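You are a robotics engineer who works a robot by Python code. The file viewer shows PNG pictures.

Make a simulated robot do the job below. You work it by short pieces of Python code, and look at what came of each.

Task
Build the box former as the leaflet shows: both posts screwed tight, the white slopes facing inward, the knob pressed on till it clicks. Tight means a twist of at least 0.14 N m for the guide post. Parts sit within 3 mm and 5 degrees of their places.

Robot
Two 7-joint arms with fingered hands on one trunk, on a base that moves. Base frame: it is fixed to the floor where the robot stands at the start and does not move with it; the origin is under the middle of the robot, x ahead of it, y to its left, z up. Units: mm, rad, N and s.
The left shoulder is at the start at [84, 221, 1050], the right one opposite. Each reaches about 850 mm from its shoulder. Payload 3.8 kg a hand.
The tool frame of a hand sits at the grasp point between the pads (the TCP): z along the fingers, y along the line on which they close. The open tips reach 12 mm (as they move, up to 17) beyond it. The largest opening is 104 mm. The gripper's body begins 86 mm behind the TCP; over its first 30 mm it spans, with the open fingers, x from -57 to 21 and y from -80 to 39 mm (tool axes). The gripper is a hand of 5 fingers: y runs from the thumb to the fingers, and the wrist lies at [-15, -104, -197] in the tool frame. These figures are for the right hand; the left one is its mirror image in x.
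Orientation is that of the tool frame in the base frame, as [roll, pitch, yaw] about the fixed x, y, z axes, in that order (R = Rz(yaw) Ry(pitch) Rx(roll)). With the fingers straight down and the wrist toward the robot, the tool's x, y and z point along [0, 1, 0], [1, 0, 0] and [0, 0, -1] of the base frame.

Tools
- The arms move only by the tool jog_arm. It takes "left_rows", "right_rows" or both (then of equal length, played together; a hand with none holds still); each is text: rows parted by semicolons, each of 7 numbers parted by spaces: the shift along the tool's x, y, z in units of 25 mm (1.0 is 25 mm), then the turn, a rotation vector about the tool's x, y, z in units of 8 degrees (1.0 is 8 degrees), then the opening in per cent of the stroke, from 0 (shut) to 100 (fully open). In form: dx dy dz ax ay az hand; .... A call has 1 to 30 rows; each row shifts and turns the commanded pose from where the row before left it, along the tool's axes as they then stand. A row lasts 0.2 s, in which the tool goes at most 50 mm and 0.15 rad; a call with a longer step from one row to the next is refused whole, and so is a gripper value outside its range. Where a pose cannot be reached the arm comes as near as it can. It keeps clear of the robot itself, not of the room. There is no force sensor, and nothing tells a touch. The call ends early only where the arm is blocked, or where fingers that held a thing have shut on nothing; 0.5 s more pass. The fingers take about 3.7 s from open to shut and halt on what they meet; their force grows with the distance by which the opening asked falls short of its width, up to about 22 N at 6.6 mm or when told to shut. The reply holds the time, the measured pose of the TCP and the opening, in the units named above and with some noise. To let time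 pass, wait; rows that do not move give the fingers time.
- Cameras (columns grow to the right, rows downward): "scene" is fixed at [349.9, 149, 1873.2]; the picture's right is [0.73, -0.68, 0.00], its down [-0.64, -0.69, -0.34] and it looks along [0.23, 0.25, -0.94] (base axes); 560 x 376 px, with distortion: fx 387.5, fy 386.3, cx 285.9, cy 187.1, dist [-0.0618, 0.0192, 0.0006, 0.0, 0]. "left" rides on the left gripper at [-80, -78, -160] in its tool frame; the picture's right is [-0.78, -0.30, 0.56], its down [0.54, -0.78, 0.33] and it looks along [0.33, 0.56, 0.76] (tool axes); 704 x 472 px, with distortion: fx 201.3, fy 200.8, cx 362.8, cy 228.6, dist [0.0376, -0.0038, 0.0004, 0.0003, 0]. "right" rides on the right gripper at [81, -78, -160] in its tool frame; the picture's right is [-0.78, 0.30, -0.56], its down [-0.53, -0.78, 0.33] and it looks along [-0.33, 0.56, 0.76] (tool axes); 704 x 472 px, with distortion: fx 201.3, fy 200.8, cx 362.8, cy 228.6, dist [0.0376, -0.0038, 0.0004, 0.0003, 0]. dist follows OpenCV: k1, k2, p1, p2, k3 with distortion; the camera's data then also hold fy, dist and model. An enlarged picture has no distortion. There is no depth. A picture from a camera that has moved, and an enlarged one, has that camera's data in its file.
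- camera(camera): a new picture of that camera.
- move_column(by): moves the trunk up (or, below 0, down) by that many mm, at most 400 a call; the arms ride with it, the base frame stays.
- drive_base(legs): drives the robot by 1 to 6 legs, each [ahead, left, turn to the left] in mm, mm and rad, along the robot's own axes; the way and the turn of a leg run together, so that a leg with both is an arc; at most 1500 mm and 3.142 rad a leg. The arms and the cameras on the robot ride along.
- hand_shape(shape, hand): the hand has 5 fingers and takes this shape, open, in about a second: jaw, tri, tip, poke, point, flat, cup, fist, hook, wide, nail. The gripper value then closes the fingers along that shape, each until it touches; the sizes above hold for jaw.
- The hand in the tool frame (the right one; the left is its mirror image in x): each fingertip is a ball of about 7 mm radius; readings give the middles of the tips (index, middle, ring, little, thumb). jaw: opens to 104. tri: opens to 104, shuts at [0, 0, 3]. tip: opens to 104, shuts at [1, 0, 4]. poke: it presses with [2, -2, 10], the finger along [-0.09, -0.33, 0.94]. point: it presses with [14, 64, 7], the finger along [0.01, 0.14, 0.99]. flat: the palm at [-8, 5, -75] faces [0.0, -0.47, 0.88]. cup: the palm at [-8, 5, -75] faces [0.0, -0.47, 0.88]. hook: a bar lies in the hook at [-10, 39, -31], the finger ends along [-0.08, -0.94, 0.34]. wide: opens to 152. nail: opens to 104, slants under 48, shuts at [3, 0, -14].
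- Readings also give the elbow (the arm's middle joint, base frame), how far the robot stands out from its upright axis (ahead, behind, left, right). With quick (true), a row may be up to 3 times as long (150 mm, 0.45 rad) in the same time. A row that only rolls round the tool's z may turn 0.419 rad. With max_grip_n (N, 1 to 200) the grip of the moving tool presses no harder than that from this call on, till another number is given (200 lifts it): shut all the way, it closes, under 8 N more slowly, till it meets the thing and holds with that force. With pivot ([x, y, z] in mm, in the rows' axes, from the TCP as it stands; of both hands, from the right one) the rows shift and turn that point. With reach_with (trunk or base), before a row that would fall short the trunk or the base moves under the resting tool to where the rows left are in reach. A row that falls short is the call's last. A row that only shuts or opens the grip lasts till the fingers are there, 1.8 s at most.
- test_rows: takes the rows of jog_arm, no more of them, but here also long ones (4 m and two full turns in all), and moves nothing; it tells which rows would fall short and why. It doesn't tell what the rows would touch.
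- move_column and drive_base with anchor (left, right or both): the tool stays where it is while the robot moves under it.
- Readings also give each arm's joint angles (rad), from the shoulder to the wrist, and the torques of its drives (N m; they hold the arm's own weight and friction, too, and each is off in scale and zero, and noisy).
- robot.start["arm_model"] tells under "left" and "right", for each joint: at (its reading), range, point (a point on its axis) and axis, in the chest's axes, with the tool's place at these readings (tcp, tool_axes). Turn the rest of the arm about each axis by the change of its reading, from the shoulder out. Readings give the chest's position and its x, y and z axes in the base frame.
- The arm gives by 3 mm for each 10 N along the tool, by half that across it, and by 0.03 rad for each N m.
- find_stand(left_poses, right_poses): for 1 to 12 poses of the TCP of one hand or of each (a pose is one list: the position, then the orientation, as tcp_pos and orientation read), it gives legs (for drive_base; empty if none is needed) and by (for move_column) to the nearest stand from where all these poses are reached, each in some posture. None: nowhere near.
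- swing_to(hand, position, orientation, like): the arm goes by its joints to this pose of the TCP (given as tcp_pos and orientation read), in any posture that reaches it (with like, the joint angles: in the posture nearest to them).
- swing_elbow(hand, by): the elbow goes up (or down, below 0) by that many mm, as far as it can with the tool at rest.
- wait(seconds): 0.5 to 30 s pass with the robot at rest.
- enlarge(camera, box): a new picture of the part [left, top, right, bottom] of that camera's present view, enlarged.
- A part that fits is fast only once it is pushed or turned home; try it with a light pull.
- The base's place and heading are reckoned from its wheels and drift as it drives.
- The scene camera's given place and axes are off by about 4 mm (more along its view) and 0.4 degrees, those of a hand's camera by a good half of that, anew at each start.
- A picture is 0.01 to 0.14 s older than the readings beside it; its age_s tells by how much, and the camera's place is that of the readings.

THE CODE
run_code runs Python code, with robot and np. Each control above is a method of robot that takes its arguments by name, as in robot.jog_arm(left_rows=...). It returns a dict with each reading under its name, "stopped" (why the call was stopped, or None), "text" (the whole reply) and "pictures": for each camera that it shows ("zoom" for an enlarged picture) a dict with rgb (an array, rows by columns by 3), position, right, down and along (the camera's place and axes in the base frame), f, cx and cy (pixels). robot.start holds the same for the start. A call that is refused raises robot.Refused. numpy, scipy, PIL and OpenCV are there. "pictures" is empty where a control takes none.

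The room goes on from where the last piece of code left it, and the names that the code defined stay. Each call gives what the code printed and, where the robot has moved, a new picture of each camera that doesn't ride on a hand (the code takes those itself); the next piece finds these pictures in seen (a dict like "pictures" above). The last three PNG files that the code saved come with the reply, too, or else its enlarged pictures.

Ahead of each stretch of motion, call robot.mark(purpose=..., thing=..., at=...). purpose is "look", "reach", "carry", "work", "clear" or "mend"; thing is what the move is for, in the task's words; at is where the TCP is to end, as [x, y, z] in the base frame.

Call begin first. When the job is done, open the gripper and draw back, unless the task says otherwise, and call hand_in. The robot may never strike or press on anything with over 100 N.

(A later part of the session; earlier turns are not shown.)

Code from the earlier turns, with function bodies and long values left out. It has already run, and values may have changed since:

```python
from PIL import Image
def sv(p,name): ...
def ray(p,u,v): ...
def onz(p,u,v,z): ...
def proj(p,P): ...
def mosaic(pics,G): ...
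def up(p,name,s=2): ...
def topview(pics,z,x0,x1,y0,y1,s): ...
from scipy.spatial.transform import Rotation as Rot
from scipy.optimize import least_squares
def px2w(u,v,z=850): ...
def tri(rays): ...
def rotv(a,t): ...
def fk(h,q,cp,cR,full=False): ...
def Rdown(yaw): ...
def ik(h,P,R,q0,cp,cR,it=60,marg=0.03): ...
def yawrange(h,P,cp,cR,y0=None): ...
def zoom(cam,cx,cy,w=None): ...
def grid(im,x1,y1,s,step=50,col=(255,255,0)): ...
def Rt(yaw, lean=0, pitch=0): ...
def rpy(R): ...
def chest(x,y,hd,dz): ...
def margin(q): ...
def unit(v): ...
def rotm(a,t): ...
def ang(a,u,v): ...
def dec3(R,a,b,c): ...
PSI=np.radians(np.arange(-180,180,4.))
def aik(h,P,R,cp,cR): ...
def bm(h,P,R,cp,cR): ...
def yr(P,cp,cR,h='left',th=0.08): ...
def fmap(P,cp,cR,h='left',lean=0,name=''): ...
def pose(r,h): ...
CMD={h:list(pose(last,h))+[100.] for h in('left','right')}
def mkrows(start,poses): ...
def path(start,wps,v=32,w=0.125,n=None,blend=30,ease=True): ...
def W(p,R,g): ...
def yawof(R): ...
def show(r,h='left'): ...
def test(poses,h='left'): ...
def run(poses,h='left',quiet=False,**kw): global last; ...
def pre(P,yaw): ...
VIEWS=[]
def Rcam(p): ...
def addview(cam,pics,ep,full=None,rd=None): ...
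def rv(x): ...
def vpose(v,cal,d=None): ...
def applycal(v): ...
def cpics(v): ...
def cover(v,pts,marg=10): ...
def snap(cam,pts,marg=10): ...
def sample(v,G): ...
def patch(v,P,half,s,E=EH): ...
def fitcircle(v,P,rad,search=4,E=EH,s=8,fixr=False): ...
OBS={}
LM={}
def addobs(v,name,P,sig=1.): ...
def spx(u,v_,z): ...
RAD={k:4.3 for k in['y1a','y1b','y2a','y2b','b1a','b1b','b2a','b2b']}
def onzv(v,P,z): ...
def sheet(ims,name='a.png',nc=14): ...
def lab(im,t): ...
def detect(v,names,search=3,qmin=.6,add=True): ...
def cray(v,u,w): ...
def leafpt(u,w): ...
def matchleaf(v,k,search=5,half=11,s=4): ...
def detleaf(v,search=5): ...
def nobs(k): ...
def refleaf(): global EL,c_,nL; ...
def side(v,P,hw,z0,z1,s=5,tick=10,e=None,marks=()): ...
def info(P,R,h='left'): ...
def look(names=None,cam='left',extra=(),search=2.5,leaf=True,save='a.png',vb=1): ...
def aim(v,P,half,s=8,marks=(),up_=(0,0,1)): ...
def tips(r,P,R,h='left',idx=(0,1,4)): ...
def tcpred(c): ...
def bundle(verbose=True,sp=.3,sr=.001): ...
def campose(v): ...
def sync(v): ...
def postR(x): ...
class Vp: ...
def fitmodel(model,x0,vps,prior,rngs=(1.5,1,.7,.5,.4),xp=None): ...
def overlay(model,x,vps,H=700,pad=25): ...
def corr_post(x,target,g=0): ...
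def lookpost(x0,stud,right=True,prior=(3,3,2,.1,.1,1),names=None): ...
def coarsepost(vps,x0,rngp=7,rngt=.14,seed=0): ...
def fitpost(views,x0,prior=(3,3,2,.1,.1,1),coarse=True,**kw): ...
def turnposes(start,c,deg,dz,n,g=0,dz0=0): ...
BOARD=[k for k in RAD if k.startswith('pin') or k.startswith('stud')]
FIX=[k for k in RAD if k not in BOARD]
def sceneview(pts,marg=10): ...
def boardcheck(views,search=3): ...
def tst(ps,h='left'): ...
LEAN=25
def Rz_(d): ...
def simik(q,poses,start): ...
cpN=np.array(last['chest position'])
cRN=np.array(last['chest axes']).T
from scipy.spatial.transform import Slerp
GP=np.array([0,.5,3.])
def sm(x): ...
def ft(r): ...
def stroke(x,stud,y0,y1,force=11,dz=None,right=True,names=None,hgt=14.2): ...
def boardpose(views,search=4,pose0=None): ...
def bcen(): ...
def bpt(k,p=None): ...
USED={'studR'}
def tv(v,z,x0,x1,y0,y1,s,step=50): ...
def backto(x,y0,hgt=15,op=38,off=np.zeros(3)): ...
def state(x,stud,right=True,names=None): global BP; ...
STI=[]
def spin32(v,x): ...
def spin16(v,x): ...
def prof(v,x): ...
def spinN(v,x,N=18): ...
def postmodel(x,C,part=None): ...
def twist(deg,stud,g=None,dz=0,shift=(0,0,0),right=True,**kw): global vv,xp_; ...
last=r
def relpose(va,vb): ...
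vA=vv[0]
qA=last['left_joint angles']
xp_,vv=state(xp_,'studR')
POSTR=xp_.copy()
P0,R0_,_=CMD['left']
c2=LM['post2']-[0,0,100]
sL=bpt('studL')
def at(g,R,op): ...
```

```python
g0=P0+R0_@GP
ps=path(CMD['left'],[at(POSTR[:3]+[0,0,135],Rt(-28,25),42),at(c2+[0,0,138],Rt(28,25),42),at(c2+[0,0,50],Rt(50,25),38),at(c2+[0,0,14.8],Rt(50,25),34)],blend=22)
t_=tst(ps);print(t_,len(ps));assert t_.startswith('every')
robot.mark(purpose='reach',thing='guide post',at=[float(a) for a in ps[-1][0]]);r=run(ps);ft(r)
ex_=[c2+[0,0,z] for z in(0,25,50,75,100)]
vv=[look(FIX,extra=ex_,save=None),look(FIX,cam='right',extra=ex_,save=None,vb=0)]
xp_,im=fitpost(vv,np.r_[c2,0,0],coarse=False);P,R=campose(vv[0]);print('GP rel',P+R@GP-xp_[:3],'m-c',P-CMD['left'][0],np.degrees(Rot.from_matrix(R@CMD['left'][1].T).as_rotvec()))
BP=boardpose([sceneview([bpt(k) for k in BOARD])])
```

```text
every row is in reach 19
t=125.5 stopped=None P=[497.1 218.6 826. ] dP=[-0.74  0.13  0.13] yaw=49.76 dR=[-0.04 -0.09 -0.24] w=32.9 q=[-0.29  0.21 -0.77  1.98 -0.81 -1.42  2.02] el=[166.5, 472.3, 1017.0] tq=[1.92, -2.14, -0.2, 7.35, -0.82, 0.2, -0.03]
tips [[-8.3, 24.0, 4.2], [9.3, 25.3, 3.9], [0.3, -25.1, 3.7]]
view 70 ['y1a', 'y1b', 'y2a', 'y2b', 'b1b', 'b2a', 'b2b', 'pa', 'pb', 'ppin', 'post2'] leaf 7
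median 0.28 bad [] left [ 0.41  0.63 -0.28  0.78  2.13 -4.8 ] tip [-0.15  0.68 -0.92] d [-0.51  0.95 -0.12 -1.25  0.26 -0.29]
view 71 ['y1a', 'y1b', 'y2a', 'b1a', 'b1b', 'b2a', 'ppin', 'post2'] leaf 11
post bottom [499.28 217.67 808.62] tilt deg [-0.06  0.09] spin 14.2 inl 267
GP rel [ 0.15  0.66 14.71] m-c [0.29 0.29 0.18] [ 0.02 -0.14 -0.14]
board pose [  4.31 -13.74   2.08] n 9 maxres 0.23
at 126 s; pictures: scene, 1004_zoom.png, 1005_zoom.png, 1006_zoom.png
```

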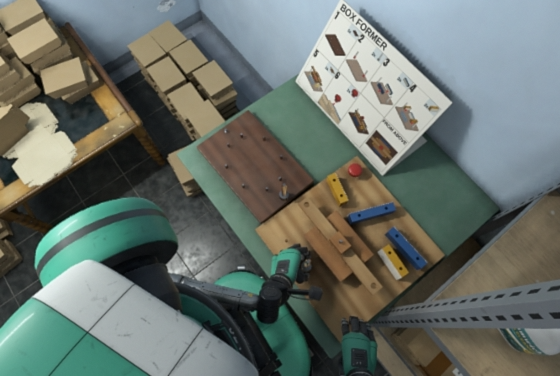

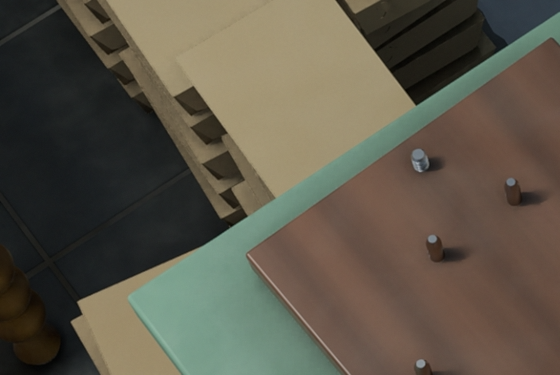

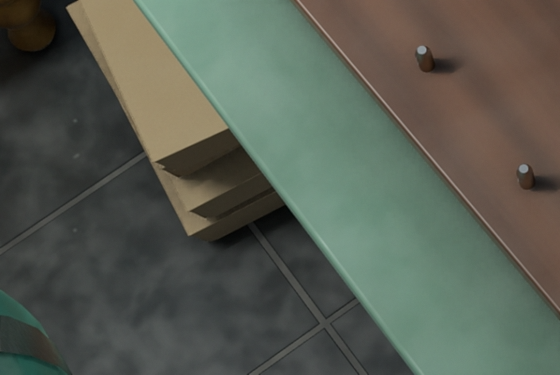

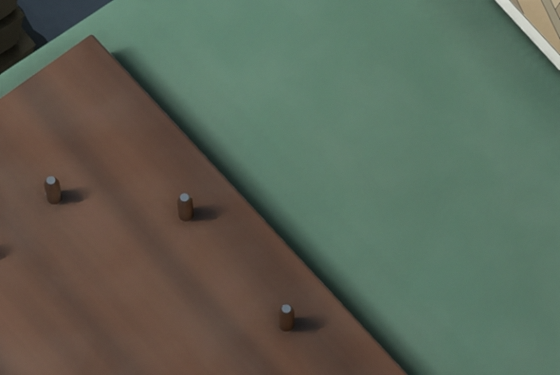

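```python
FIX.remove('post2');del RAD['post2'];P0,R0_,_=CMD['left'];P1=P0+[-.1,-.5,0];xg=xp_.copy()
r=run([W(P1,R0_,27),W(P1,R0_,0),W(P1,R0_,0)],max_grip_n=10);ft(r)
robot.mark(purpose='carry',thing='guide post',at=[float(a) for a in bpt('studL')+[0,0,9]])
r=run([W(P1+[0,0,z],R0_,0) for z in(4,10,14)]);ft(r)
ex_=[c2+[0,0,z+14] for z in(0,25,50,75,100)]
vv=[look(FIX,extra=ex_,save=None,vb=0),look(FIX,cam='right',extra=ex_,save=None,vb=0)]
xp_,im=fitpost(vv,np.r_[c2+[0,0,14],0,0],rngp=3);P,R=campose(vv[0]);print('in tool',R.T@(xp_[:3]-P),R.T@postR(xp_)[:,2]*100);Image.fromarray(im).resize((im.shape[1]*2//3,im.shape[0]*2//3)).save('a.png')
x1_,_=fitpost(vv[:1],np.r_[c2+[0,0,14],0,0],rngp=3)
```

```text
t=127.3 stopped=None P=[496.9 218.5 825.9] dP=[-0.84  0.53  0.03] yaw=49.76 dR=[-0.04 -0.09 -0.24] w=21.1 q=[-0.29  0.21 -0.77  1.98 -0.81 -1.42  2.02] el=[166.5, 472.3, 1017.0] tq=[2.02, -2.13, -0.08, 7.26, -1.04, 0.17, 0.08]
tips [[-8.8, 16.6, 4.9], [8.0, 16.9, 2.7], [0.1, -17.0, 2.2]]
t=128.3 stopped=None P=[497.5 219.2 839.6] dP=[-0.24  1.23 -0.27] yaw=49.82 dR=[-0.   -0.05 -0.18] w=20.7 q=[-0.3   0.21 -0.77  2.02 -0.81 -1.45  1.99] el=[165.3, 473.4, 1017.6] tq=[2.12, -3.13, -0.64, 7.64, -1.17, 0.32, 0.02]
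tips [[-9.2, 16.0, 4.0], [8.8, 17.6, 3.9], [0.2, -16.0, 2.1]]
view 73 ['y1a', 'y1b', 'y2a', 'y2b', 'b1a', 'b1b', 'b2a', 'b2b', 'pa', 'pb', 'ppin'] leaf 8
view 74 ['y1a', 'y1b', 'y2a', 'b1a', 'b1b', 'b2a', 'ppin'] leaf 13
post bottom [500.4  218.18 821.13] tilt deg [-1.83  2.49] spin 13.0 inl 234
in tool [ 5.76  1.11 17.32] [-37.49   1.37 -92.7 ]
post bottom [500.21 218.02 822.24] tilt deg [-2.05  2.15] spin 12.8 inl 142
at 128 s; pictures: scene, a.png
```

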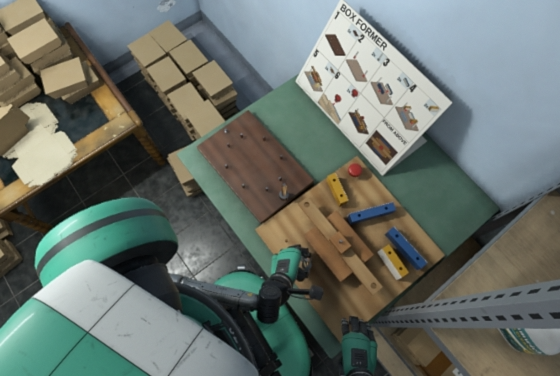

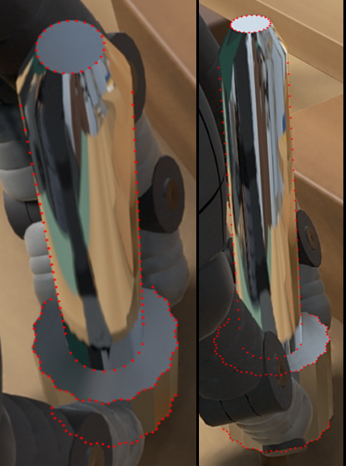

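```python
r=run([W(P1+[0,y,z],Rz_(a)@R0_,0) for y,z,a in((1,22,0),(8,34,1),(20,42,2))]);ft(r)
b=xp_[:3]+[0,20,28];ex_=[b+[0,0,z] for z in(0,25,50,75,100)]
vv=[look(FIX,extra=ex_,save=None,vb=0),look(FIX,cam='right',extra=ex_,save=None,vb=0)]
xp_,im=fitpost(vv,np.r_[b,xp_[3:5]],rngp=3);P,R=campose(vv[0]);print('in tool',R.T@(xp_[:3]-P),R.T@postR(xp_)[:,2]*100);Image.fromarray(im).resize((im.shape[1]*2//3,im.shape[0]*2//3)).save('a.png')
x1_,_=fitpost(vv[:1],xp_[:5],coarse=False)
```

```text
t=129.4 stopped=None P=[497.5 239.  867.6] dP=[-0.24  1.03 -0.27] yaw=51.79 dR=[ 0.02  0.08 -0.21] w=20.7 q=[-0.33  0.23 -0.73  2.13 -0.81 -1.51  1.94] el=[159.5, 478.6, 1020.4] tq=[1.91, -1.91, -0.34, 7.53, -1.15, 0.49, 0.17]
tips [[-9.3, 16.8, 4.0], [8.8, 17.6, 3.9], [0.2, -16.0, 2.1]]
view 75 ['y1a', 'y1b', 'y2a', 'y2b', 'b1a', 'b1b', 'b2a', 'b2b', 'pa', 'pb', 'ppin'] leaf 11
view 76 ['y1a', 'y1b', 'y2a', 'b1a', 'b1b', 'b2a', 'ppin'] leaf 14
post bottom [500.51 238.07 849.05] tilt deg [-1.92  2.61] spin -5.0 inl 237
in tool [ 5.77  1.21 17.45] [-37.19   1.46 -92.82]
post bottom [500.32 237.94 849.96] tilt deg [-2.06  2.35] spin 14.9 inl 137
at 129 s; pictures: scene, a.png
```

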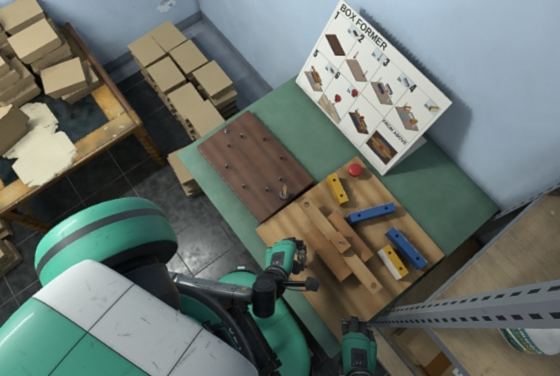

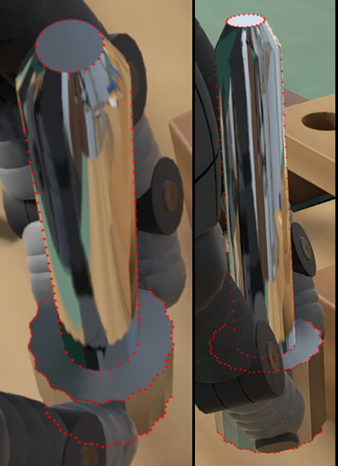

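```python
sync(vv[0]);P,R=campose(vv[0]);bt=R.T@(xp_[:3]-P);ax=R.T@postR(xp_)[:,2];ax=unit(ax+[.006,0,0])
def upright(R,ax):
    a=R@ax;k=np.cross(a,[0,0,1]);return rv(k/np.linalg.norm(k)*np.arcsin(np.linalg.norm(k)))@R
sL=bpt('studL')
def hold(b,y): R=upright(Rt(y,22),ax);return W(np.array(b)-R@bt,R,0)
for y0,y1 in[(130,-30),(145,-35),(155,-40)]:
    ps=path(CMD['left'],[hold([505,450,860],(52+y0)/2),hold(sL+[0,0,26],y0-2),hold(sL+[0,0,2.5],y0)],v=30,blend=40)
    s1=turnposes(ps[-1],sL,y1-y0,0,23,0,-10);s2=turnposes(s1[-1],sL,y0-y1,0,23);s3=turnposes(s2[-1],sL,y1-y0,0,23)
    o=simik(last['left_joint angles'],ps+s1+s2+s3,CMD['left']);Q=np.array([x[0] for x in o]);print(y0,y1,all(x[1] for x in o),'min|q6|',abs(Q[:,5]).min().round(2),'maxstep',abs(np.diff(Q,axis=0)).max().round(2),Q[len(ps)-1],Q[-1],tst(ps+s1+s2+s3)[:150])
```

```text
130 -30 True min|q6| 0.13 maxstep 1.01 [ 0.03  0.29  0.28  1.61 -0.48 -1.77  2.18] [-0.13  1.05  0.04  0.99  2.   -1.16 -1.11] every row is in reach
145 -35 True min|q6| 0.15 maxstep 0.89 [ 0.19  0.23  0.33  1.45 -0.58 -1.88  2.31] [-0.02  1.05 -0.03  0.91  1.98 -1.24 -1.19] every row is in reach
155 -40 True min|q6| 0.16 maxstep 0.9 [ 0.29  0.2   0.39  1.33 -0.64 -1.93  2.42] [ 0.09  1.03 -0.1   0.82  1.94 -1.32 -1.27] left hand would fall short: row 9 (row 9: joint 1 at its end (1 is at the shoulder); short by 1.0 mm and 0.209 rad; another posture of the arm reaches
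at 129 s; pictures: scene
```

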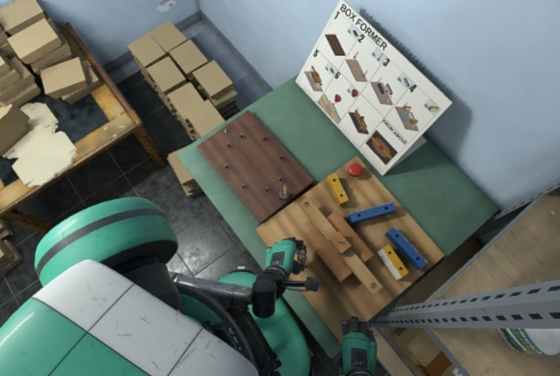

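```python
y0,y1=145,-35;w0=hold(sL+[0,0,-8],y0);a=aik('left',w0[0],w0[1],cpN,cRN)
s1=turnposes(w0,sL,y1-y0,0,23,0);s2=turnposes(s1[-1],sL,y0-y1,0,23)
for ps_ in(-52,-40,-28,-16,0,16):
    j=np.argmin(abs(np.degrees(PSI)-ps_));o=simik(a['q'][j],s1+s2,w0);Q=np.array([x[0] for x in o]);i=abs(Q[:23,5]).argmin()
    print(ps_,a['mg'][j].round(2),a['el'][j],a['q'][j],'min|q6|',abs(Q[:,5]).min().round(2),'at yaw',round(yawof(s1[i][1])),'maxstep',abs(np.diff(Q,axis=0)).max().round(2),'q1min',Q[:,0].min().round(2),Q[-1])
j=np.argmin(abs(np.degrees(PSI)+12));o=simik(a['q'][j],s1,w0)
for (q,ok),s_ in zip(o,s1):print(round(yawof(s_[1])),q,fk('left',q,cpN,cRN,True)[2][3])
```

```text
-52 0.09 [ 402.87  325.11 1078.7 ] [ 0.68 -0.31  1.19  1.42 -1.47 -1.29  2.  ] min|q6| 0.93 at yaw 92 maxstep 0.19 q1min -0.2 [ 0.61 -0.28  1.08  1.42 -1.38 -1.36  2.01]
-40 0.15 [ 381.31  345.66 1056.16] [ 0.55 -0.25  1.    1.42 -1.31 -1.42  2.02] min|q6| 0.95 at yaw 75 maxstep 0.19 q1min -0.28 [ 0.54 -0.24  0.99  1.42 -1.3  -1.42  2.03]
-28 0.24 [ 361.4   371.96 1038.65] [ 0.44 -0.16  0.82  1.42 -1.15 -1.54  2.07] min|q6| 0.81 at yaw 26 maxstep 0.21 q1min -0.46 [ 0.42 -0.15  0.8   1.42 -1.13 -1.56  2.08]
-16 0.35 [ 344.02  402.87 1026.91] [ 0.34 -0.05  0.66  1.42 -0.98 -1.65  2.13] min|q6| 0.6 at yaw 26 maxstep 0.3 q1min -0.64 [ 0.32 -0.02  0.62  1.42 -0.94 -1.68  2.15]
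0 0.22 [ 326.05  448.87 1021.11] [ 0.24  0.11  0.46  1.42 -0.75 -1.78  2.24] min|q6| 0.19 at yaw 18 maxstep 0.71 q1min -0.99 [ 0.22  0.15  0.41  1.42 -0.68 -1.81  2.28]
16 0.13 [ 315.3   497.08 1026.91] [ 0.17  0.29  0.27  1.42 -0.49 -1.88  2.39] min|q6| 0.15 at yaw 18 maxstep 1.07 q1min -1.07 [ 0.22  0.15  0.41  1.42 -0.68 -1.81  2.28]
141 [ 0.27 -0.02  0.59  1.46 -0.91 -1.65  2.1 ] [ 328.36  413.64 1020.51]
133 [ 0.19 -0.03  0.57  1.55 -0.86 -1.58  1.99] [ 307.14  414.64 1014.02]
125 [ 0.12 -0.03  0.55  1.63 -0.8  -1.51  1.89] [ 286.12  417.84 1009.25]
116 [ 0.05 -0.02  0.54  1.69 -0.73 -1.43  1.78] [ 265.58  423.27 1006.17]
108 [-0.03 -0.01  0.54  1.75 -0.64 -1.35  1.68] [ 245.78  431.05 1004.77]
100 [-0.09  0.02  0.54  1.8  -0.54 -1.27  1.57] [ 226.95  441.36 1005.06]
92 [-0.16  0.05  0.54  1.83 -0.42 -1.2   1.46] [ 209.3   454.48 1007.16]
84 [-0.23  0.09  0.55  1.86 -0.29 -1.12  1.35] [ 193.07  470.63 1011.28]
75 [-0.29  0.15  0.56  1.87 -0.15 -1.05  1.24] [ 178.52  489.92 1017.75]
67 [-0.36  0.22  0.56  1.86  0.01 -0.97  1.13] [ 166.09  512.19 1026.99]
59 [-0.42  0.3   0.56  1.85  0.18 -0.9   1.01] [ 156.34  537.   1039.39]
51 [-0.48  0.4   0.56  1.81  0.36 -0.82  0.88] [ 150.08  563.9  1055.35]
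43 [-0.55  0.5   0.55  1.77  0.56 -0.73  0.74] [ 148.01  591.56 1074.8 ]
35 [-0.61  0.62  0.53  1.72  0.79 -0.65  0.57] [ 151.08  618.76 1097.35]
26 [-0.66  0.73  0.5   1.66  1.06 -0.58  0.35] [ 159.63  642.46 1120.24]
18 [-0.67  0.81  0.48  1.58  1.34 -0.57  0.05] [ 171.33  656.05 1133.89]
10 [-0.62  0.84  0.47  1.5   1.54 -0.65 -0.24] [ 183.57  658.45 1133.26]
2 [-0.54  0.85  0.45  1.41  1.66 -0.77 -0.47] [ 198.4   658.44 1129.58]
-6 [-0.45  0.88  0.42  1.31  1.73 -0.89 -0.65] [ 216.29  658.93 1127.62]
-15 [-0.35  0.91  0.36  1.21  1.78 -1.01 -0.81] [ 236.8   659.33 1127.51]
-23 [-0.23  0.93  0.28  1.09  1.8  -1.14 -0.96] [ 259.57  658.58 1128.58]
-31 [-0.09  0.95  0.19  0.97  1.8  -1.26 -1.1 ] [ 284.39  655.65 1130.32]
-35 [-0.01  0.95  0.14  0.91  1.79 -1.32 -1.17] [ 297.31  653.26 1131.49]
at 129 s; pictures: none, as the robot has not moved
```

```python
y0=143
ps=path(CMD['left'],[hold([505,450,860],85),hold(sL+[0,0,26],y0-2),hold(sL+[0,0,3],y0)],v=30,blend=40);t_=tst(ps);print(t_,len(ps));assert t_.startswith('every')
r=run(ps);ft(r)
# re-register the board's pins as landmarks at its new place
def newboard(tag,views=()):
    out=[]
    for k in BOARD:
        if k in USED: continue
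        LM[k+tag]=bpt(k);RAD[k+tag]=RAD[k];out.append(k+tag)
    for v in views: detect(v,out,2)
    return out
B2=newboard('_2',[v for v in VIEWS[44:] if v['cam']=='left']+[VIEWS[72]]);bundle();print(LM['studL_2'],bpt('studL'),nobs('studL_2'))
b=sL+[0,0,3];ex_=[b+[0,0,z] for z in(-15,0,25,50,75,100)]
vl=look([k for k in B2 if k!='studL_2']+FIX,extra=ex_,save=None);vs_=sceneview(ex_+[bpt(k) for k in BOARD],25)
P,R=campose(vl);xe=np.r_[P+R@bt,(R@ax)[:2]];print('expected',xe[:3]-LM['studL_2'],np.degrees(xe[3:]))
xp_,im=fitpost([vl],xe,prior=(3,3,.4,.1,.1,1),rngp=2,rngt=.05);print('rel',xp_[:3]-LM['studL_2'],'in tool',R.T@(xp_[:3]-P),R.T@postR(xp_)[:,2]*100)
Image.fromarray(np.hstack([im[:690],aim(vs_,b+[0,0,40],70,5)[:690],aim(vl,b,35,10,[(LM['studL_2'],3)])[:690]])).save('a.png')
```

```text
every row is in reach 19
t=133.7 stopped=None P=[598.6 677.9 854.7] dP=[-4.33  0.9  -0.14] yaw=143.41 dR=[-0.08 -0.15  0.42] w=21.2 q=[ 0.15  0.26  0.31  1.48 -0.54 -1.88  2.32] el=[310.7, 489.4, 1023.6] tq=[8.13, 6.27, 0.88, 7.36, -1.06, -0.05, 0.04]
tips [[-9.4, 15.5, 4.5], [8.7, 16.8, 2.7], [0.2, -16.0, 2.1]]
median 0.28 bad [] left [ 0.46  0.73 -0.09  0.79  2.32 -4.7 ] tip [-0.31  0.49 -1.1 ] d [ 0.17 -0.21 -0.43 -0.36  1.05 -1.42]
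[602.46 678.76 833.48] [602.39 678.73 833.51] 3
view 77 ['pinFl_2', 'pinLf_2'] leaf 0
median 0.28 bad [] left [ 0.38  0.71 -0.13  0.9   2.51 -4.45] tip [-0.22  0.57 -1.07] d [-0.49 -0.07  0.27 -0.13 -0.04 -0.24]
expected [-2.68  0.67  3.51] [-0.02 -0.02]
post bottom [599.51 678.79 837.16] tilt deg [1.54 1.89] spin 5.9 inl 92
rel [-3.09 -0.01  3.68] in tool [ 6.44  1.13 17.  ] [-40.65   1.26 -91.36]
at 134 s; pictures: scene, a.png
```

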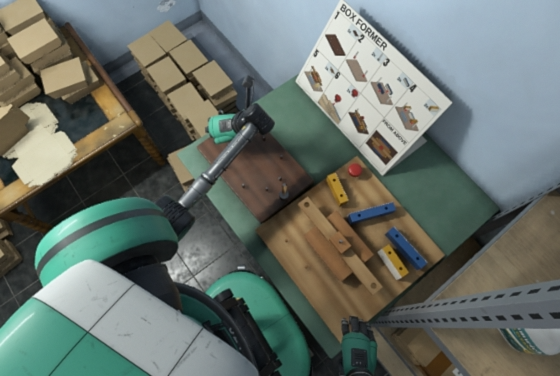

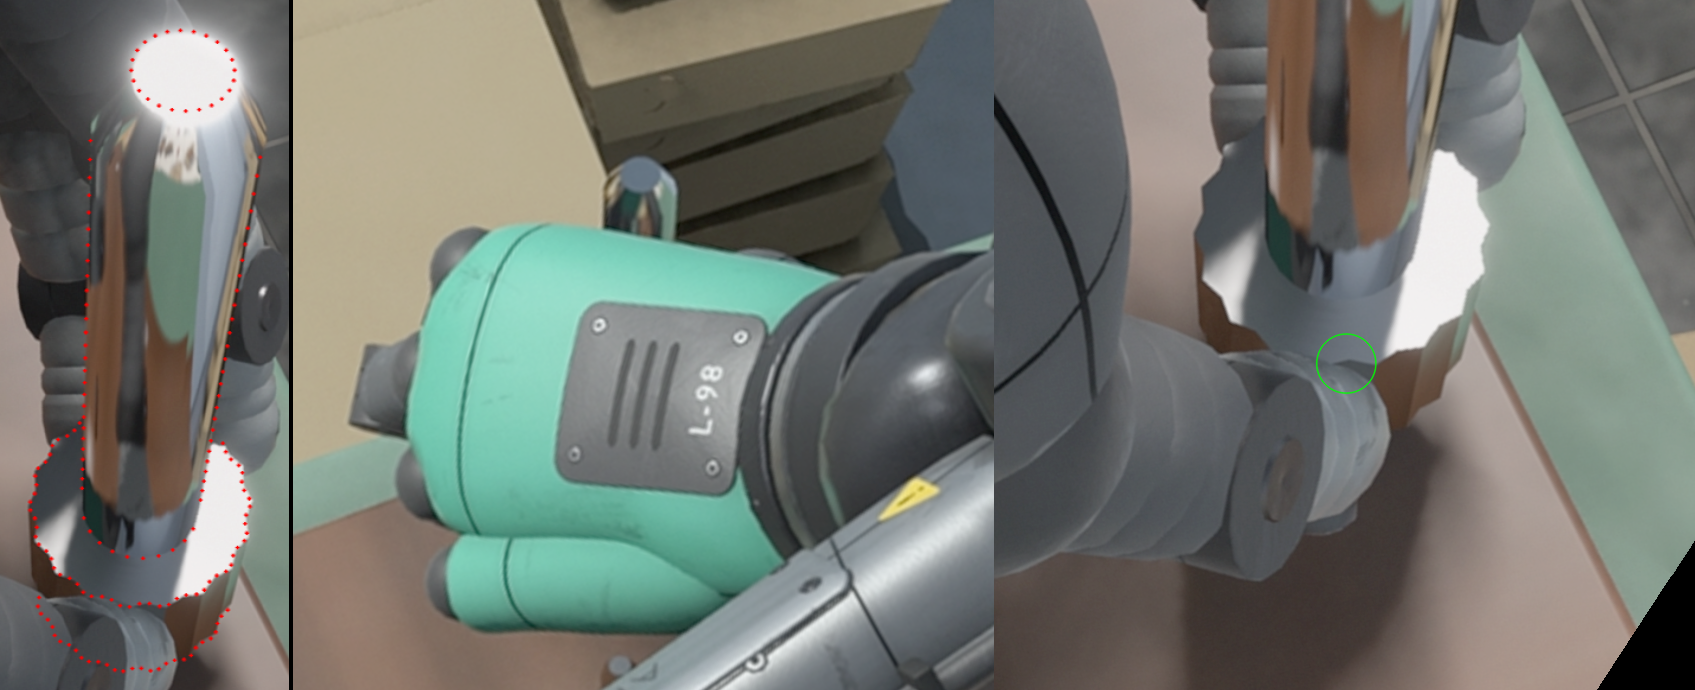

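```python
def fit2(vl,vs_,x0,zs=1.):
    c=x0[:3]+postR(x0)@[0,0,48];a=Vp(vl,c,65);b=Vp(vs_,c,65,sig=2.);zb=x0[2]+87;b.mask=lambda X:X[:,2]>zb
    x,n,sd=fitmodel(postmodel,x0,[a,b],(3,3,zs,.1,.1,1),rngs=(1,.7,.5,.4));print('rel',x[:3]-LM['studL_2'],'tilt',np.degrees(x[3:5]),n,sd[:3]);return x,overlay(postmodel,x,[a,b],500)
xp_,im=fit2(vl,vs_,xp_);Image.fromarray(im).save('a.png')
top=xp_[:3]+postR(xp_)@[0,0,100];f1=fitcircle(vs_,top,4,2);f2=fitcircle(vl,top,4.3,2);print(top,f1['P'],f1['r'],f1['q'],f2['P'],f2['r'],f2['q'],tri([(v['C'],unit(f['P']-v['C'])) for v,f in((vs_,f1),(vl,f2))]))
```

```text
rel [-2.88 -0.09  4.55] tilt [1.85 1.76] 128 [0.09 0.07 0.14]
[602.96 681.78 937.93] [603.11 681.74 937.93] 4.042921344307167 0.6888888888888889 [603.65 681.93 937.93] 4.55795441114645 0.35555555555555557 (array([603.26, 682.11, 937.39]), [np.float64(0.050107732365214874), np.float64(0.05010773236488624)])
at 134 s; pictures: a.png
```

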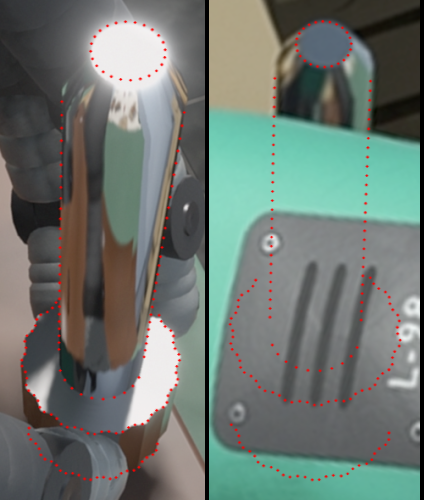

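```python
xp_[2]-=.3;w_=corr_post(xp_,LM['studL_2']+[0,0,1.2]);r=run(path(CMD['left'],[w_],n=2,ease=False));ft(r)
def lookL(dz,x0=None):
    b=LM['studL_2']+[0,0,dz];ex_=[b+[0,0,z] for z in(-15,0,25,50,75,100)]
    vl=look([k for k in B2 if k!='studL_2']+FIX,extra=ex_,save=None,vb=0);vs_=sceneview(ex_+[bpt(k) for k in BOARD],15)
    x,im=fitpost([vl],np.r_[b,0,0],prior=(3,3,1.5,.1,.1,1),rngp=2,rngt=.05);x,im=fit2(vl,vs_,x,2);P,R=campose(vl);print('in tool',R.T@(x[:3]-P),R.T@postR(x)[:,2]*100,'m-c',P-CMD['left'][0]);Image.fromarray(im).save('a.png');return x,vl,vs_
xp_,vl,vs_=lookL(1.2)
```

```text
t=134.5 stopped=None P=[601.6 677.3 852. ] dP=[-3.65  0.74  0.18] yaw=143.29 dR=[-0.05  0.08  0.27] w=21.2 q=[ 0.14  0.25  0.3   1.48 -0.55 -1.85  2.35] el=[304.8, 487.9, 1023.8] tq=[8.04, 5.96, 0.63, 7.43, -1.18, 0.03, 0.12]
tips [[-8.2, 17.4, 4.8], [8.7, 16.8, 2.7], [0.2, -16.0, 2.1]]
view 79 ['pinFl_2', 'pinLf_2'] leaf 0
post bottom [603.05 678.03 834.28] tilt deg [-0.73  0.3 ] spin 7.6 inl 95
rel [ 0.64 -0.85  1.56] tilt [-0.38  0.23] 125 [0.09 0.07 0.14]
in tool [ 6.11  0.78 16.22] [-40.26   1.66 -91.52] m-c [-1.89  0.04  0.5 ]
at 135 s; pictures: scene, a.png
```

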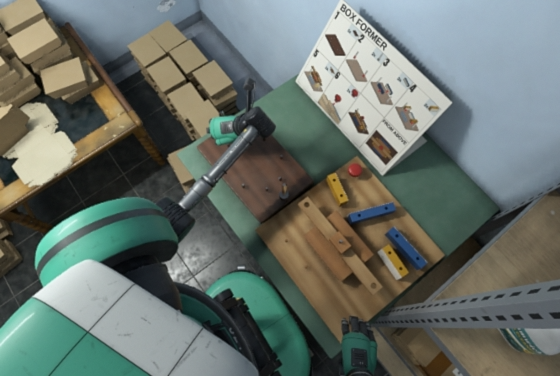

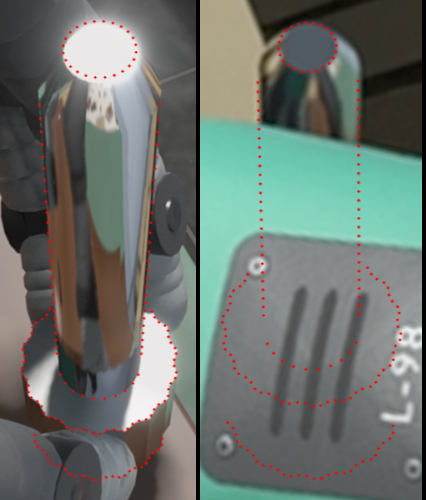

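```python
sL=LM['studL_2'].copy();r=run([corr_post(xp_,sL+[0.1,-.1,z]) for z in(.8,-1,-3.5,-6)]);ft(r)
USED.add('studL');xp_,vl,vs_=lookL(-5)
```

```text
t=135.6 stopped=None P=[603.  677.9 845.7] dP=[-1.82  0.66  1.46] yaw=143.25 dR=[-0.03  0.03  0.22] w=21.2 q=[ 0.14  0.26  0.28  1.45 -0.54 -1.84  2.38] el=[307.2, 491.9, 1026.0] tq=[7.89, 6.68, 1.6, 6.99, -1.24, 0.07, 0.16]
tips [[-8.2, 17.4, 4.8], [8.7, 16.8, 2.7], [0.2, -16.0, 2.1]]
view 81 ['pinFl_2', 'pinLf_2'] leaf 0
post bottom [602.91 678.9  827.38] tilt deg [0.13 0.22] spin 7.6 inl 114
rel [ 0.48  0.01 -5.78] tilt [0.21 0.22] 135 [0.08 0.07 0.12]
in tool [ 6.18  0.57 15.76] [-41.2    1.73 -91.1 ] m-c [-1.59  0.46  0.31]
at 136 s; pictures: scene, a.png
```

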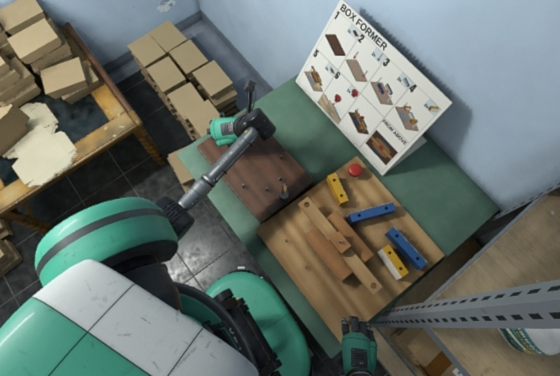

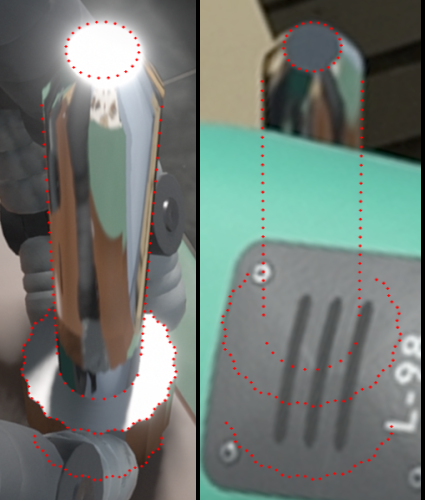

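```python
P0,R0_,_=CMD['left'];P,R=campose(vl);piv=P0+(xp_[:3]-P)
ps=turnposes(CMD['left'],piv,-85,-.4,11,0,-2.6)
for i,p_ in enumerate(ps):p_[0][:]+=np.array([-.8,0,0])*(i+1)/len(ps)
t_=tst(ps);print(t_);assert t_.startswith('every');robot.mark(purpose='work',thing='guide post',at=[float(a) for a in ps[-1][0]]);r=run(ps);ft(r)
a=aik('left',*CMD['left'][:2],cpN,cRN);j=np.argmin(np.linalg.norm(a['el']-r['left_elbow'],axis=1));print('psi',np.degrees(PSI[j]),'lowest z',a['el'][:,2].min())
NM=FIX+[k for k in B2 if k!='studL_2']
xp_[2]-=2.6;xp_,vv=state(xp_,'studL',False,NM)
s1=turnposes(CMD['left'],sL,-93,0,12,0);s2=turnposes(s1[-1],sL,178,0,23)
for ps_ in(np.degrees(PSI[j]),32,20,8):
    j=np.argmin(abs(np.degrees(PSI)-ps_));Q=np.array([x[0] for x in simik(a['q'][j],s1+s2,CMD['left'])]);print(round(ps_),a['el'][j],'min|q6|',abs(Q[:,5]).min().round(2),'q2min',Q[:,1].min().round(2))
```

```text
every row is in reach
t=138.1 stopped=None P=[600.5 677.6 842.5] dP=[-2.16 -0.44  1.26] yaw=58.20 dR=[ 0.09 -0.07  0.18] w=21.1 q=[-0.66  0.68  0.39  1.83  0.2  -0.75  1.52] el=[150.2, 630.6, 1111.2] tq=[0.17, 7.55, 5.33, 3.85, -0.5, 0.3, -0.08]
tips [[-8.2, 17.4, 4.8], [8.5, 16.5, 4.2], [0.2, -16.0, 2.1]]
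psi 68.0 lowest z 1004.4368353572347
view 83 ['pinNl_2', 'pinFl_2', 'pinFr_2', 'pinLf_2', 'pinLn_2'] leaf 2
board pose [  4.33 -13.72   2.1 ] n 13 maxres 0.34
post bottom [602.35 678.4  825.6 ] tilt deg [-0.13 -0.13] spin 3.5 inl 131
depth -7.99 yaw 58.4 spin rel board 1.4 GP rel [-0.08 -0.87 14.11] m-c [-1.71 -0.33  1.2 ] tip az [  30.27   82.69 -122.1 ] rad [18.25 16.78 17.29]
tips [[-8.2, 17.4, 4.8], [8.5, 16.5, 4.2], [0.2, -16.0, 2.1]]
68 [ 151.31  630.8  1109.94] min|q6| 0.04 q2min 0.59
32 [ 160.11  516.62 1030.07] min|q6| 0.6 q2min -0.11
20 [ 178.86  476.12 1014.61] min|q6| 0.79 q2min -0.24
8 [ 204.42  437.34 1006.08] min|q6| 0.91 q2min -0.36
at 138 s; pictures: scene, a.png
```

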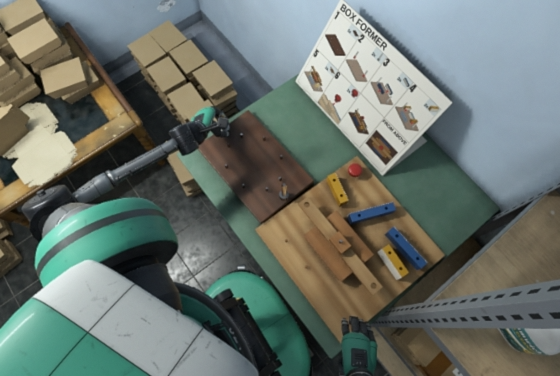

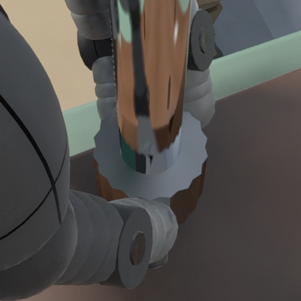

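```python
def state(x,stud,right=False,names=None):
    global BP
    b=np.array(x[:3]);ex_=[b+[0,0,z] for z in(0,25,50,75,100)]+[b+[a,c,20] for a in(-25,25) for c in(-25,25)]
    vl=look(names or NM,extra=ex_+[bpt(k) for k in BOARD],save=None,vb=0);vs_=sceneview([bpt(k) for k in BOARD]+ex_[:5])
    BP=boardpose([vs_,vl],6)
    x2,im=fitpost([vl],np.r_[bpt(stud)[:2],x[2],0,0],prior=(.2,.2,2,.002,.002,1),rngp=.3,rngt=.003);P,R=campose(vl);y=yawof(R)
    top=x2[:3]+[0,0,100];zz=[]
    for v in(vl,vs_):
        f=fitcircle(v,top,4,2)
        if f and f['q']>.6:
            d=f['P']-v['C'];t=((bpt(stud)-v['C'])[:2]@d[:2])/(d[:2]@d[:2]);zz.append((v['cam'],round(v['C'][2]+t*d[2]-100-LM[stud][2],2)))
    t=[P+R@np.array(a)-x2[:3] for a in np.array(last['left_fingertips'])[[0,1,4]]]
    print('depth',(x2[2]-LM[stud][2]).round(2),zz,'yaw',round(y,1),'cmd',round(yawof(CMD['left'][1]),1),'spin',(np.degrees(x2[5])%20).round(1),'GP rel',P+R@GP-x2[:3],'m-c',P-CMD['left'][0],'tip az-yaw',np.array([(np.degrees(np.arctan2(a[1],a[0]))-y+90)%360-90 for a in t]));ft(last)
    STI.append(aim(vl,x2[:3]+[0,0,20],35,3));Image.fromarray(np.hstack([i for i in STI[-4:] if i.shape==STI[-1].shape])).save('a.png');return x2,[vl]
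r=robot.swing_elbow(hand='left',by=-83);last=r;show(r)
twist(-93,'studL',dz=-.9,shift=(0,.3,0))
```

```text
t=139.3 stopped=None P=[600.5 677.6 842.5] dP=[-2.16 -0.44  1.26] yaw=58.37 dR=[ 0.09 -0.07  0.35] w=21.1 q=[-0.39  0.23  0.62  1.83  0.23 -0.85  0.89] el=[155.0, 516.1, 1032.9] tq=[0.8, 6.33, 2.74, 5.73, -0.42, 0.5, -0.02]
t=142.2 stopped=None P=[600.7 680.8 842. ] dP=[-3.54  1.33  1.66] yaw=-34.58 dR=[-0.04 -0.24  0.4 ] w=21.6 q=[ 0.08  0.91  0.17  0.81  1.71 -1.4  -1.18] el=[307.7, 643.7, 1122.3] tq=[6.13, 12.79, 3.52, 4.33, 0.63, 0.27, -0.01]
view 85 ['y1a', 'b1a', 'b1b', 'pinRf_2', 'pinRn_2', 'pinNr_2', 'pinNl_2', 'pinFl_2', 'pinFr_2', 'pinLf_2', 'pinLn_2'] leaf 11
board pose [  4.34 -13.73   2.09] n 16 maxres 0.58
post bottom [602.26 678.78 824.94] tilt deg [-0.04 -0.01] spin 8.9 inl 136
depth -8.68 [('left', np.float64(-8.86))] yaw -34.4 cmd -35.0 spin 8.9 GP rel [-0.97 -0.31 14.19] m-c [-2.72  0.32  1.53] tip az-yaw [-30.14  25.05 177.95]
tips [[-8.5, 15.9, 2.9], [9.0, 17.3, 2.6], [1.2, -16.1, 2.2]]
['left top 8.9 (0.63) side 9.9 (0.21)']
at 142 s; pictures: scene, a.png
```

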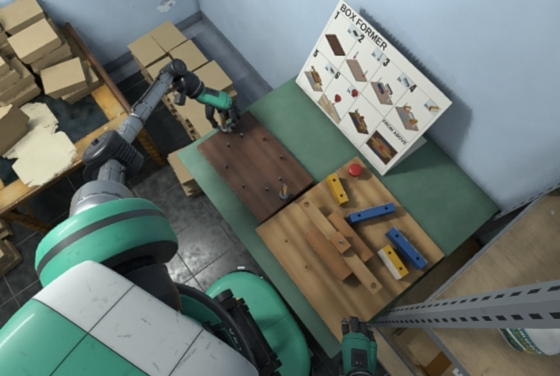

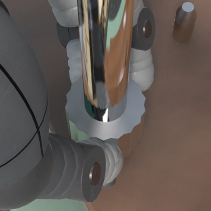

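```python
OFF0=np.array([1.6,-.4,-.3]);OFF1=np.array([2.3,-.3,-.3])
def stroke(x,stud,y0,y1,force=11,hgt=14.6,g=0,frac=1.):
    P0,R0_,_=CMD['left'];c=np.r_[bpt(stud)[:2],x[2]+hgt];yn=yawof(R0_);deg=y0-yn;n=int(np.ceil(abs(deg)/8.4))+1
    ps=[W(P0,R0_,38)];wt=np.minimum(1,np.minimum(np.arange(1,n+1),np.arange(n,0,-1))/2);g0=P0+R0_@GP;sl=Slerp([0,1],Rot.from_matrix([Rz_(-yn)@R0_,Rt(0,LEAN)]))
    for f in np.cumsum(wt)/wt.sum():
        f=min(f,1);R=Rz_(yn+deg*f)@sl(f).as_matrix();ps.append(W(g0*(1-f)+(c+OFF0)*f-R@GP+[0,0,1.2*min(1,8*f)*(1-f)],R,38 if f<.9 else 33))
    P1,R1,_=ps[-1];deg=y1-y0;n=int(np.ceil(abs(deg)/8.4))+1;p2=turnposes(ps[-1],P1+R1@GP,deg,deg/360*1.25,n,g)
    for i,p_ in enumerate(p2): p_[0][:]+=(OFF1-OFF0)*frac*(i+1)/n
    p2=[W(P1,R1,g)]+p2
    t_=tst(ps+p2);assert t_.startswith('every'),t_
    robot.mark(purpose='reach',thing='guide post',at=[float(a) for a in ps[-1][0]]);run(ps)
    Q=np.array([a[0] for a in simik(last['left_joint angles'],p2,CMD['left'])]);print('min q6',abs(Q[:,5]).min().round(2));assert abs(Q[:,5]).min()>.3
    robot.mark(purpose='work',thing='guide post',at=[float(a) for a in p2[-1][0]]);r=run(p2,max_grip_n=force)
    x=x.copy();x[2]+=deg/360*1.25;return state(x,stud)
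for i in range(2):
    b0=BP.copy();xp_,vv=stroke(xp_,'studL',163,-35)
    if abs(BP-b0).max()>1.5:break
```

```text
t=148.8 stopped=None P=[602.8 676.8 842.3] dP=[-1.22 -0.14  0.34] yaw=163.51 dR=[-0.02 -0.19  0.51] w=33.4 q=[ 0.35  0.19  0.4   1.22 -0.66 -1.93  2.6 ] el=[357.7, 465.4, 1037.9] tq=[9.26, 6.01, -0.33, 6.86, -0.72, -0.16, 0.01]
min q6 0.06
Traceback (most recent call last):
  File "code67", line 16, in <module>
    b0=BP.copy();xp_,vv=stroke(xp_,'studL',163,-35)
                        ~~~~~~^^^^^^^^^^^^^^^^^^^^^
  File "code67", line 12, in stroke
    Q=np.array([a[0] for a in simik(last['left_joint angles'],p2,CMD['left'])]);print('min q6',abs(Q[:,5]).min().round(2));assert abs(Q[:,5]).min()>.3
                                                                                                                                  ^^^^^^^^^^^^^^^^^^^^
AssertionError
at 149 s; pictures: scene
```

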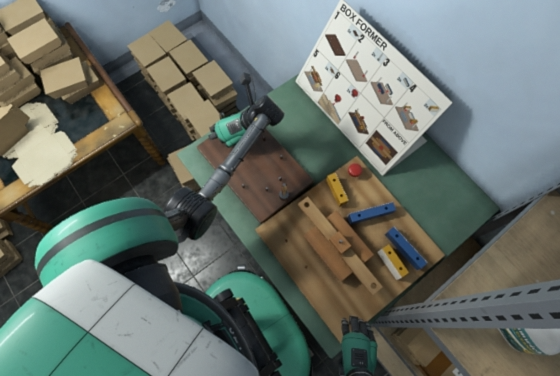

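```python
def work(x,stud,y1,force=11,g=0,frac=1.):
    global last
    P1,R1,_=CMD['left'];y0=yawof(R1)%360;deg=y1-y0;pv=P1+R1@GP;segs=[];s=CMD['left'];ya=y0
    for yb in([55,y1] if y1<35 else [y1]):
        n=int(np.ceil(abs(yb-ya)/8.4))+1;p2=turnposes(s,pv,yb-ya,(yb-ya)/360*1.25,n,g);dO=(OFF1-OFF0)*frac*(yb-ya)/deg
        for i,p_ in enumerate(p2): p_[0][:]+=dO*(i+1)/n
        segs.append(p2);s=p2[-1];pv=pv+dO;ya=yb
    robot.mark(purpose='work',thing='guide post',at=[float(a) for a in s[0]])
    r=run([W(P1,R1,g)]+segs[0],max_grip_n=force,quiet=len(segs)>1)
    if len(segs)>1:
        assert abs(r['left_fingertips'][4][1]+16.3)<4,r['left_fingertips']
        last=robot.swing_elbow(hand='left',by=float(1038-r['left_elbow'][2]));assert not last['stopped'];run(segs[1])
    x=x.copy();x[2]+=deg/360*1.25;return state(x,stud)
def back(x,stud,y0,hgt=14.6):
    P0,R0_,_=CMD['left'];c=np.r_[bpt(stud)[:2],x[2]+hgt];yn=yawof(R0_);deg=y0-yn;n=int(np.ceil(abs(deg)/8.4))+1
    ps=[W(P0,R0_,38)];wt=np.minimum(1,np.minimum(np.arange(1,n+1),np.arange(n,0,-1))/2);g0=P0+R0_@GP;sl=Slerp([0,1],Rot.from_matrix([Rz_(-yn)@R0_,Rt(0,LEAN)]))
    for f in np.cumsum(wt)/wt.sum():
        f=min(f,1);R=Rz_(yn+deg*f)@sl(f).as_matrix();ps.append(W(g0*(1-f)+(c+OFF0)*f-R@GP+[0,0,1.2*min(1,8*f)*(1-f)],R,38 if f<.9 else 33))
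    t_=tst(ps);assert t_.startswith('every'),t_
    robot.mark(purpose='reach',thing='guide post',at=[float(a) for a in ps[-1][0]]);run(ps,quiet=True)
b0=BP.copy();xp_,vv=work(xp_,'studL',-35)
for i in range(3):
    if abs(BP-b0).max()>1.5:break
    back(xp_,'studL',163);xp_,vv=work(xp_,'studL',-35)
```

```text
t=157.7 stopped=None P=[601.9 680.1 842.5] dP=[-3.03  0.38  1.22] yaw=-35.05 dR=[-0.11 -0.09 -0.05] w=18.6 q=[ 0.14  0.9   0.14  0.76  1.68 -1.42 -1.19] el=[321.4, 636.4, 1125.9] tq=[7.04, 12.69, 3.6, 4.15, 0.78, -0.11, 0.0]
view 87 ['y1a', 'y1b', 'y2a', 'b1b', 'pa', 'pinRf_2', 'pinRn_2', 'pinNr_2', 'pinNl_2', 'pinFl_2', 'pinFr_2', 'pinLf_2', 'pinLn_2'] leaf 10
board pose [  4.35 -13.74   2.09] n 16 maxres 0.57
post bottom [602.28 678.74 824.25] tilt deg [-0.05  0.  ] spin 12.9 inl 143
depth -9.36 [('left', np.float64(-9.55))] yaw -34.9 cmd -35.0 spin 12.9 GP rel [ 0.36  0.19 15.16] m-c [-1.99  0.55  0.85] tip az-yaw [-21.83  26.61 178.51]
tips [[-7.8, 17.4, 3.3], [8.7, 15.6, 4.4], [-0.1, -16.6, 2.6]]
t=172.6 stopped=None P=[602.8 681.1 840.5] dP=[-2.14  1.39 -0.08] yaw=-34.49 dR=[-0.14  0.26  0.51] w=17.6 q=[ 0.14  0.93  0.09  0.76  1.73 -1.4  -1.18] el=[320.2, 643.9, 1128.1] tq=[5.92, 13.42, 3.78, 3.68, 0.55, -0.66, 0.14]
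view 89 ['y1a', 'y1b', 'b1b', 'pa', 'pinRf_2', 'pinRn_2', 'pinNr_2', 'pinNl_2', 'pinFl_2', 'pinFr_2', 'pinLf_2', 'pinLn_2'] leaf 10
board pose [  4.36 -13.77   2.08] n 16 maxres 0.53
post bottom [602.35 678.76 823.64] tilt deg [-0.06  0.01] spin 17.9 inl 148
depth -9.97 [('left', np.float64(-10.19)), ('scene', np.float64(-9.87))] yaw -34.5 cmd -35.0 spin 17.9 GP rel [ 1.21 -0.34 14.92] m-c [-1.07  0.04  0.7 ] tip az-yaw [-27.07  29.97 176.57]
tips [[-8.4, 14.8, 4.7], [9.1, 13.5, 4.1], [0.7, -19.5, 2.8]]
t=188.7 stopped=None P=[602.1 680.5 839.1] dP=[-2.92  0.78 -0.87] yaw=-34.75 dR=[-0.4  -0.2   0.25] w=17.5 q=[ 0.14  0.92  0.1   0.75  1.73 -1.41 -1.19] el=[319.9, 642.0, 1126.3] tq=[7.43, 15.36, 5.5, 4.48, 1.09, 0.22, 0.11]
view 91 ['y1a', 'y1b', 'b1b', 'pa', 'pinRf_2', 'pinRn_2', 'pinNr_2', 'pinNl_2', 'pinFl_2', 'pinFr_2', 'pinLf_2', 'pinLn_2'] leaf 10
board pose [  4.36 -13.78   2.08] n 16 maxres 0.59
post bottom [602.33 678.72 822.91] tilt deg [-0.04  0.01] spin 3.6 inl 144
depth -10.73 [('left', np.float64(-10.89))] yaw -34.7 cmd -35.0 spin 3.6 GP rel [ 0.24 -0.56 14.58] m-c [-2.15 -0.21  0.24] tip az-yaw [-31.21  25.76 182.36]
tips [[-9.4, 15.2, 3.9], [9.2, 15.4, 4.3], [-0.4, -17.6, 3.1]]
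t=204.3 stopped=None P=[602.1 680.1 838.4] dP=[-2.87  0.42 -0.85] yaw=-34.94 dR=[ 0.02 -0.31  0.06] w=17.5 q=[ 0.15  0.9   0.14  0.74  1.68 -1.42 -1.19] el=[323.1, 639.8, 1125.4] tq=[6.7, 15.85, 4.92, 4.31, 0.7, 0.12, 0.03]
view 93 ['pa', 'pinRf_2', 'pinRn_2', 'pinNr_2', 'pinNl_2', 'pinFl_2', 'pinFr_2', 'pinLf_2', 'pinLn_2'] leaf 7
board pose [  4.37 -13.77   2.08] n 16 maxres 0.74
post bottom [602.24 678.66 822.43] tilt deg [-0.05  0.01] spin 10.3 inl 144
depth -11.35 [('left', np.float64(-11.56)), ('scene', np.float64(-11.16))] yaw -34.7 cmd -35.0 spin 10.3 GP rel [ 0.48 -0.35 13.85] m-c [-1.96 -0.04 -0.25] tip az-yaw [-29.91  23.5  183.97]
tips [[-9.3, 15.5, 4.2], [8.1, 16.0, 3.8], [-1.2, -17.8, 3.3]]
at 204 s; pictures: scene, a.png
```

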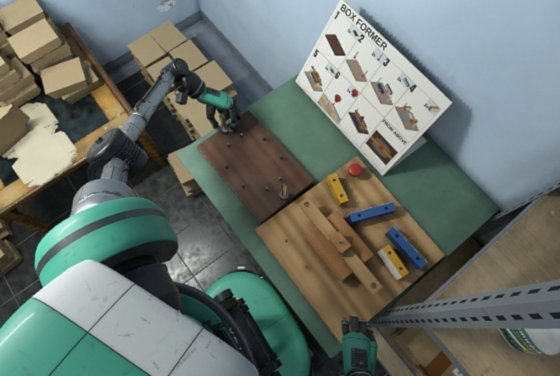

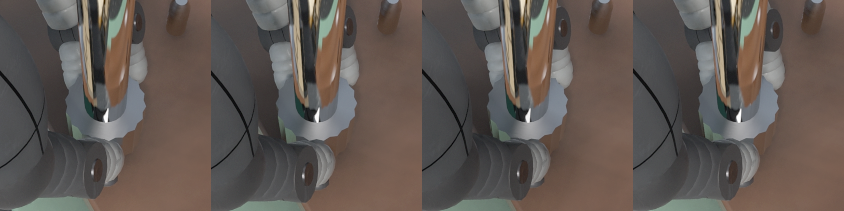

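```python
back(xp_,'studL',163,15.2);xp_,vv=work(xp_,'studL',68,force=200,g=12.5,frac=.3);print(spinN(vv[0],xp_))
```

```text
t=214.9 stopped=None P=[600.5 679.9 839.6] dP=[-2.23  1.68 -0.11] yaw=68.29 dR=[-0.    0.08  0.29] w=18.8 q=[-0.55  0.54  0.39  1.84  0.07 -0.89  1.58] el=[148.6, 595.0, 1077.5] tq=[2.74, 8.68, 5.75, 6.71, -0.79, 1.06, 0.12]
view 95 ['pinNl_2', 'pinFl_2', 'pinFr_2', 'pinLf_2', 'pinLn_2'] leaf 1
board pose [  4.37 -13.73   2.08] n 13 maxres 0.45
post bottom [602.31 678.5  822.2 ] tilt deg [-0.05 -0.06] spin -1.6 inl 140
depth -11.61 [('left', np.float64(-11.87)), ('scene', np.float64(-11.69))] yaw 68.6 cmd 68.0 spin 18.4 GP rel [-0.28 -0.09 15.2 ] m-c [-2.05  0.19  0.41] tip az-yaw [-29.12  31.39 176.19]
tips [[-9.4, 15.6, 3.0], [9.8, 15.5, 3.2], [0.9, -17.5, 2.6]]
left top 18.3 (0.59) side 10.0 (0.21)
at 215 s; pictures: scene, a.png
```

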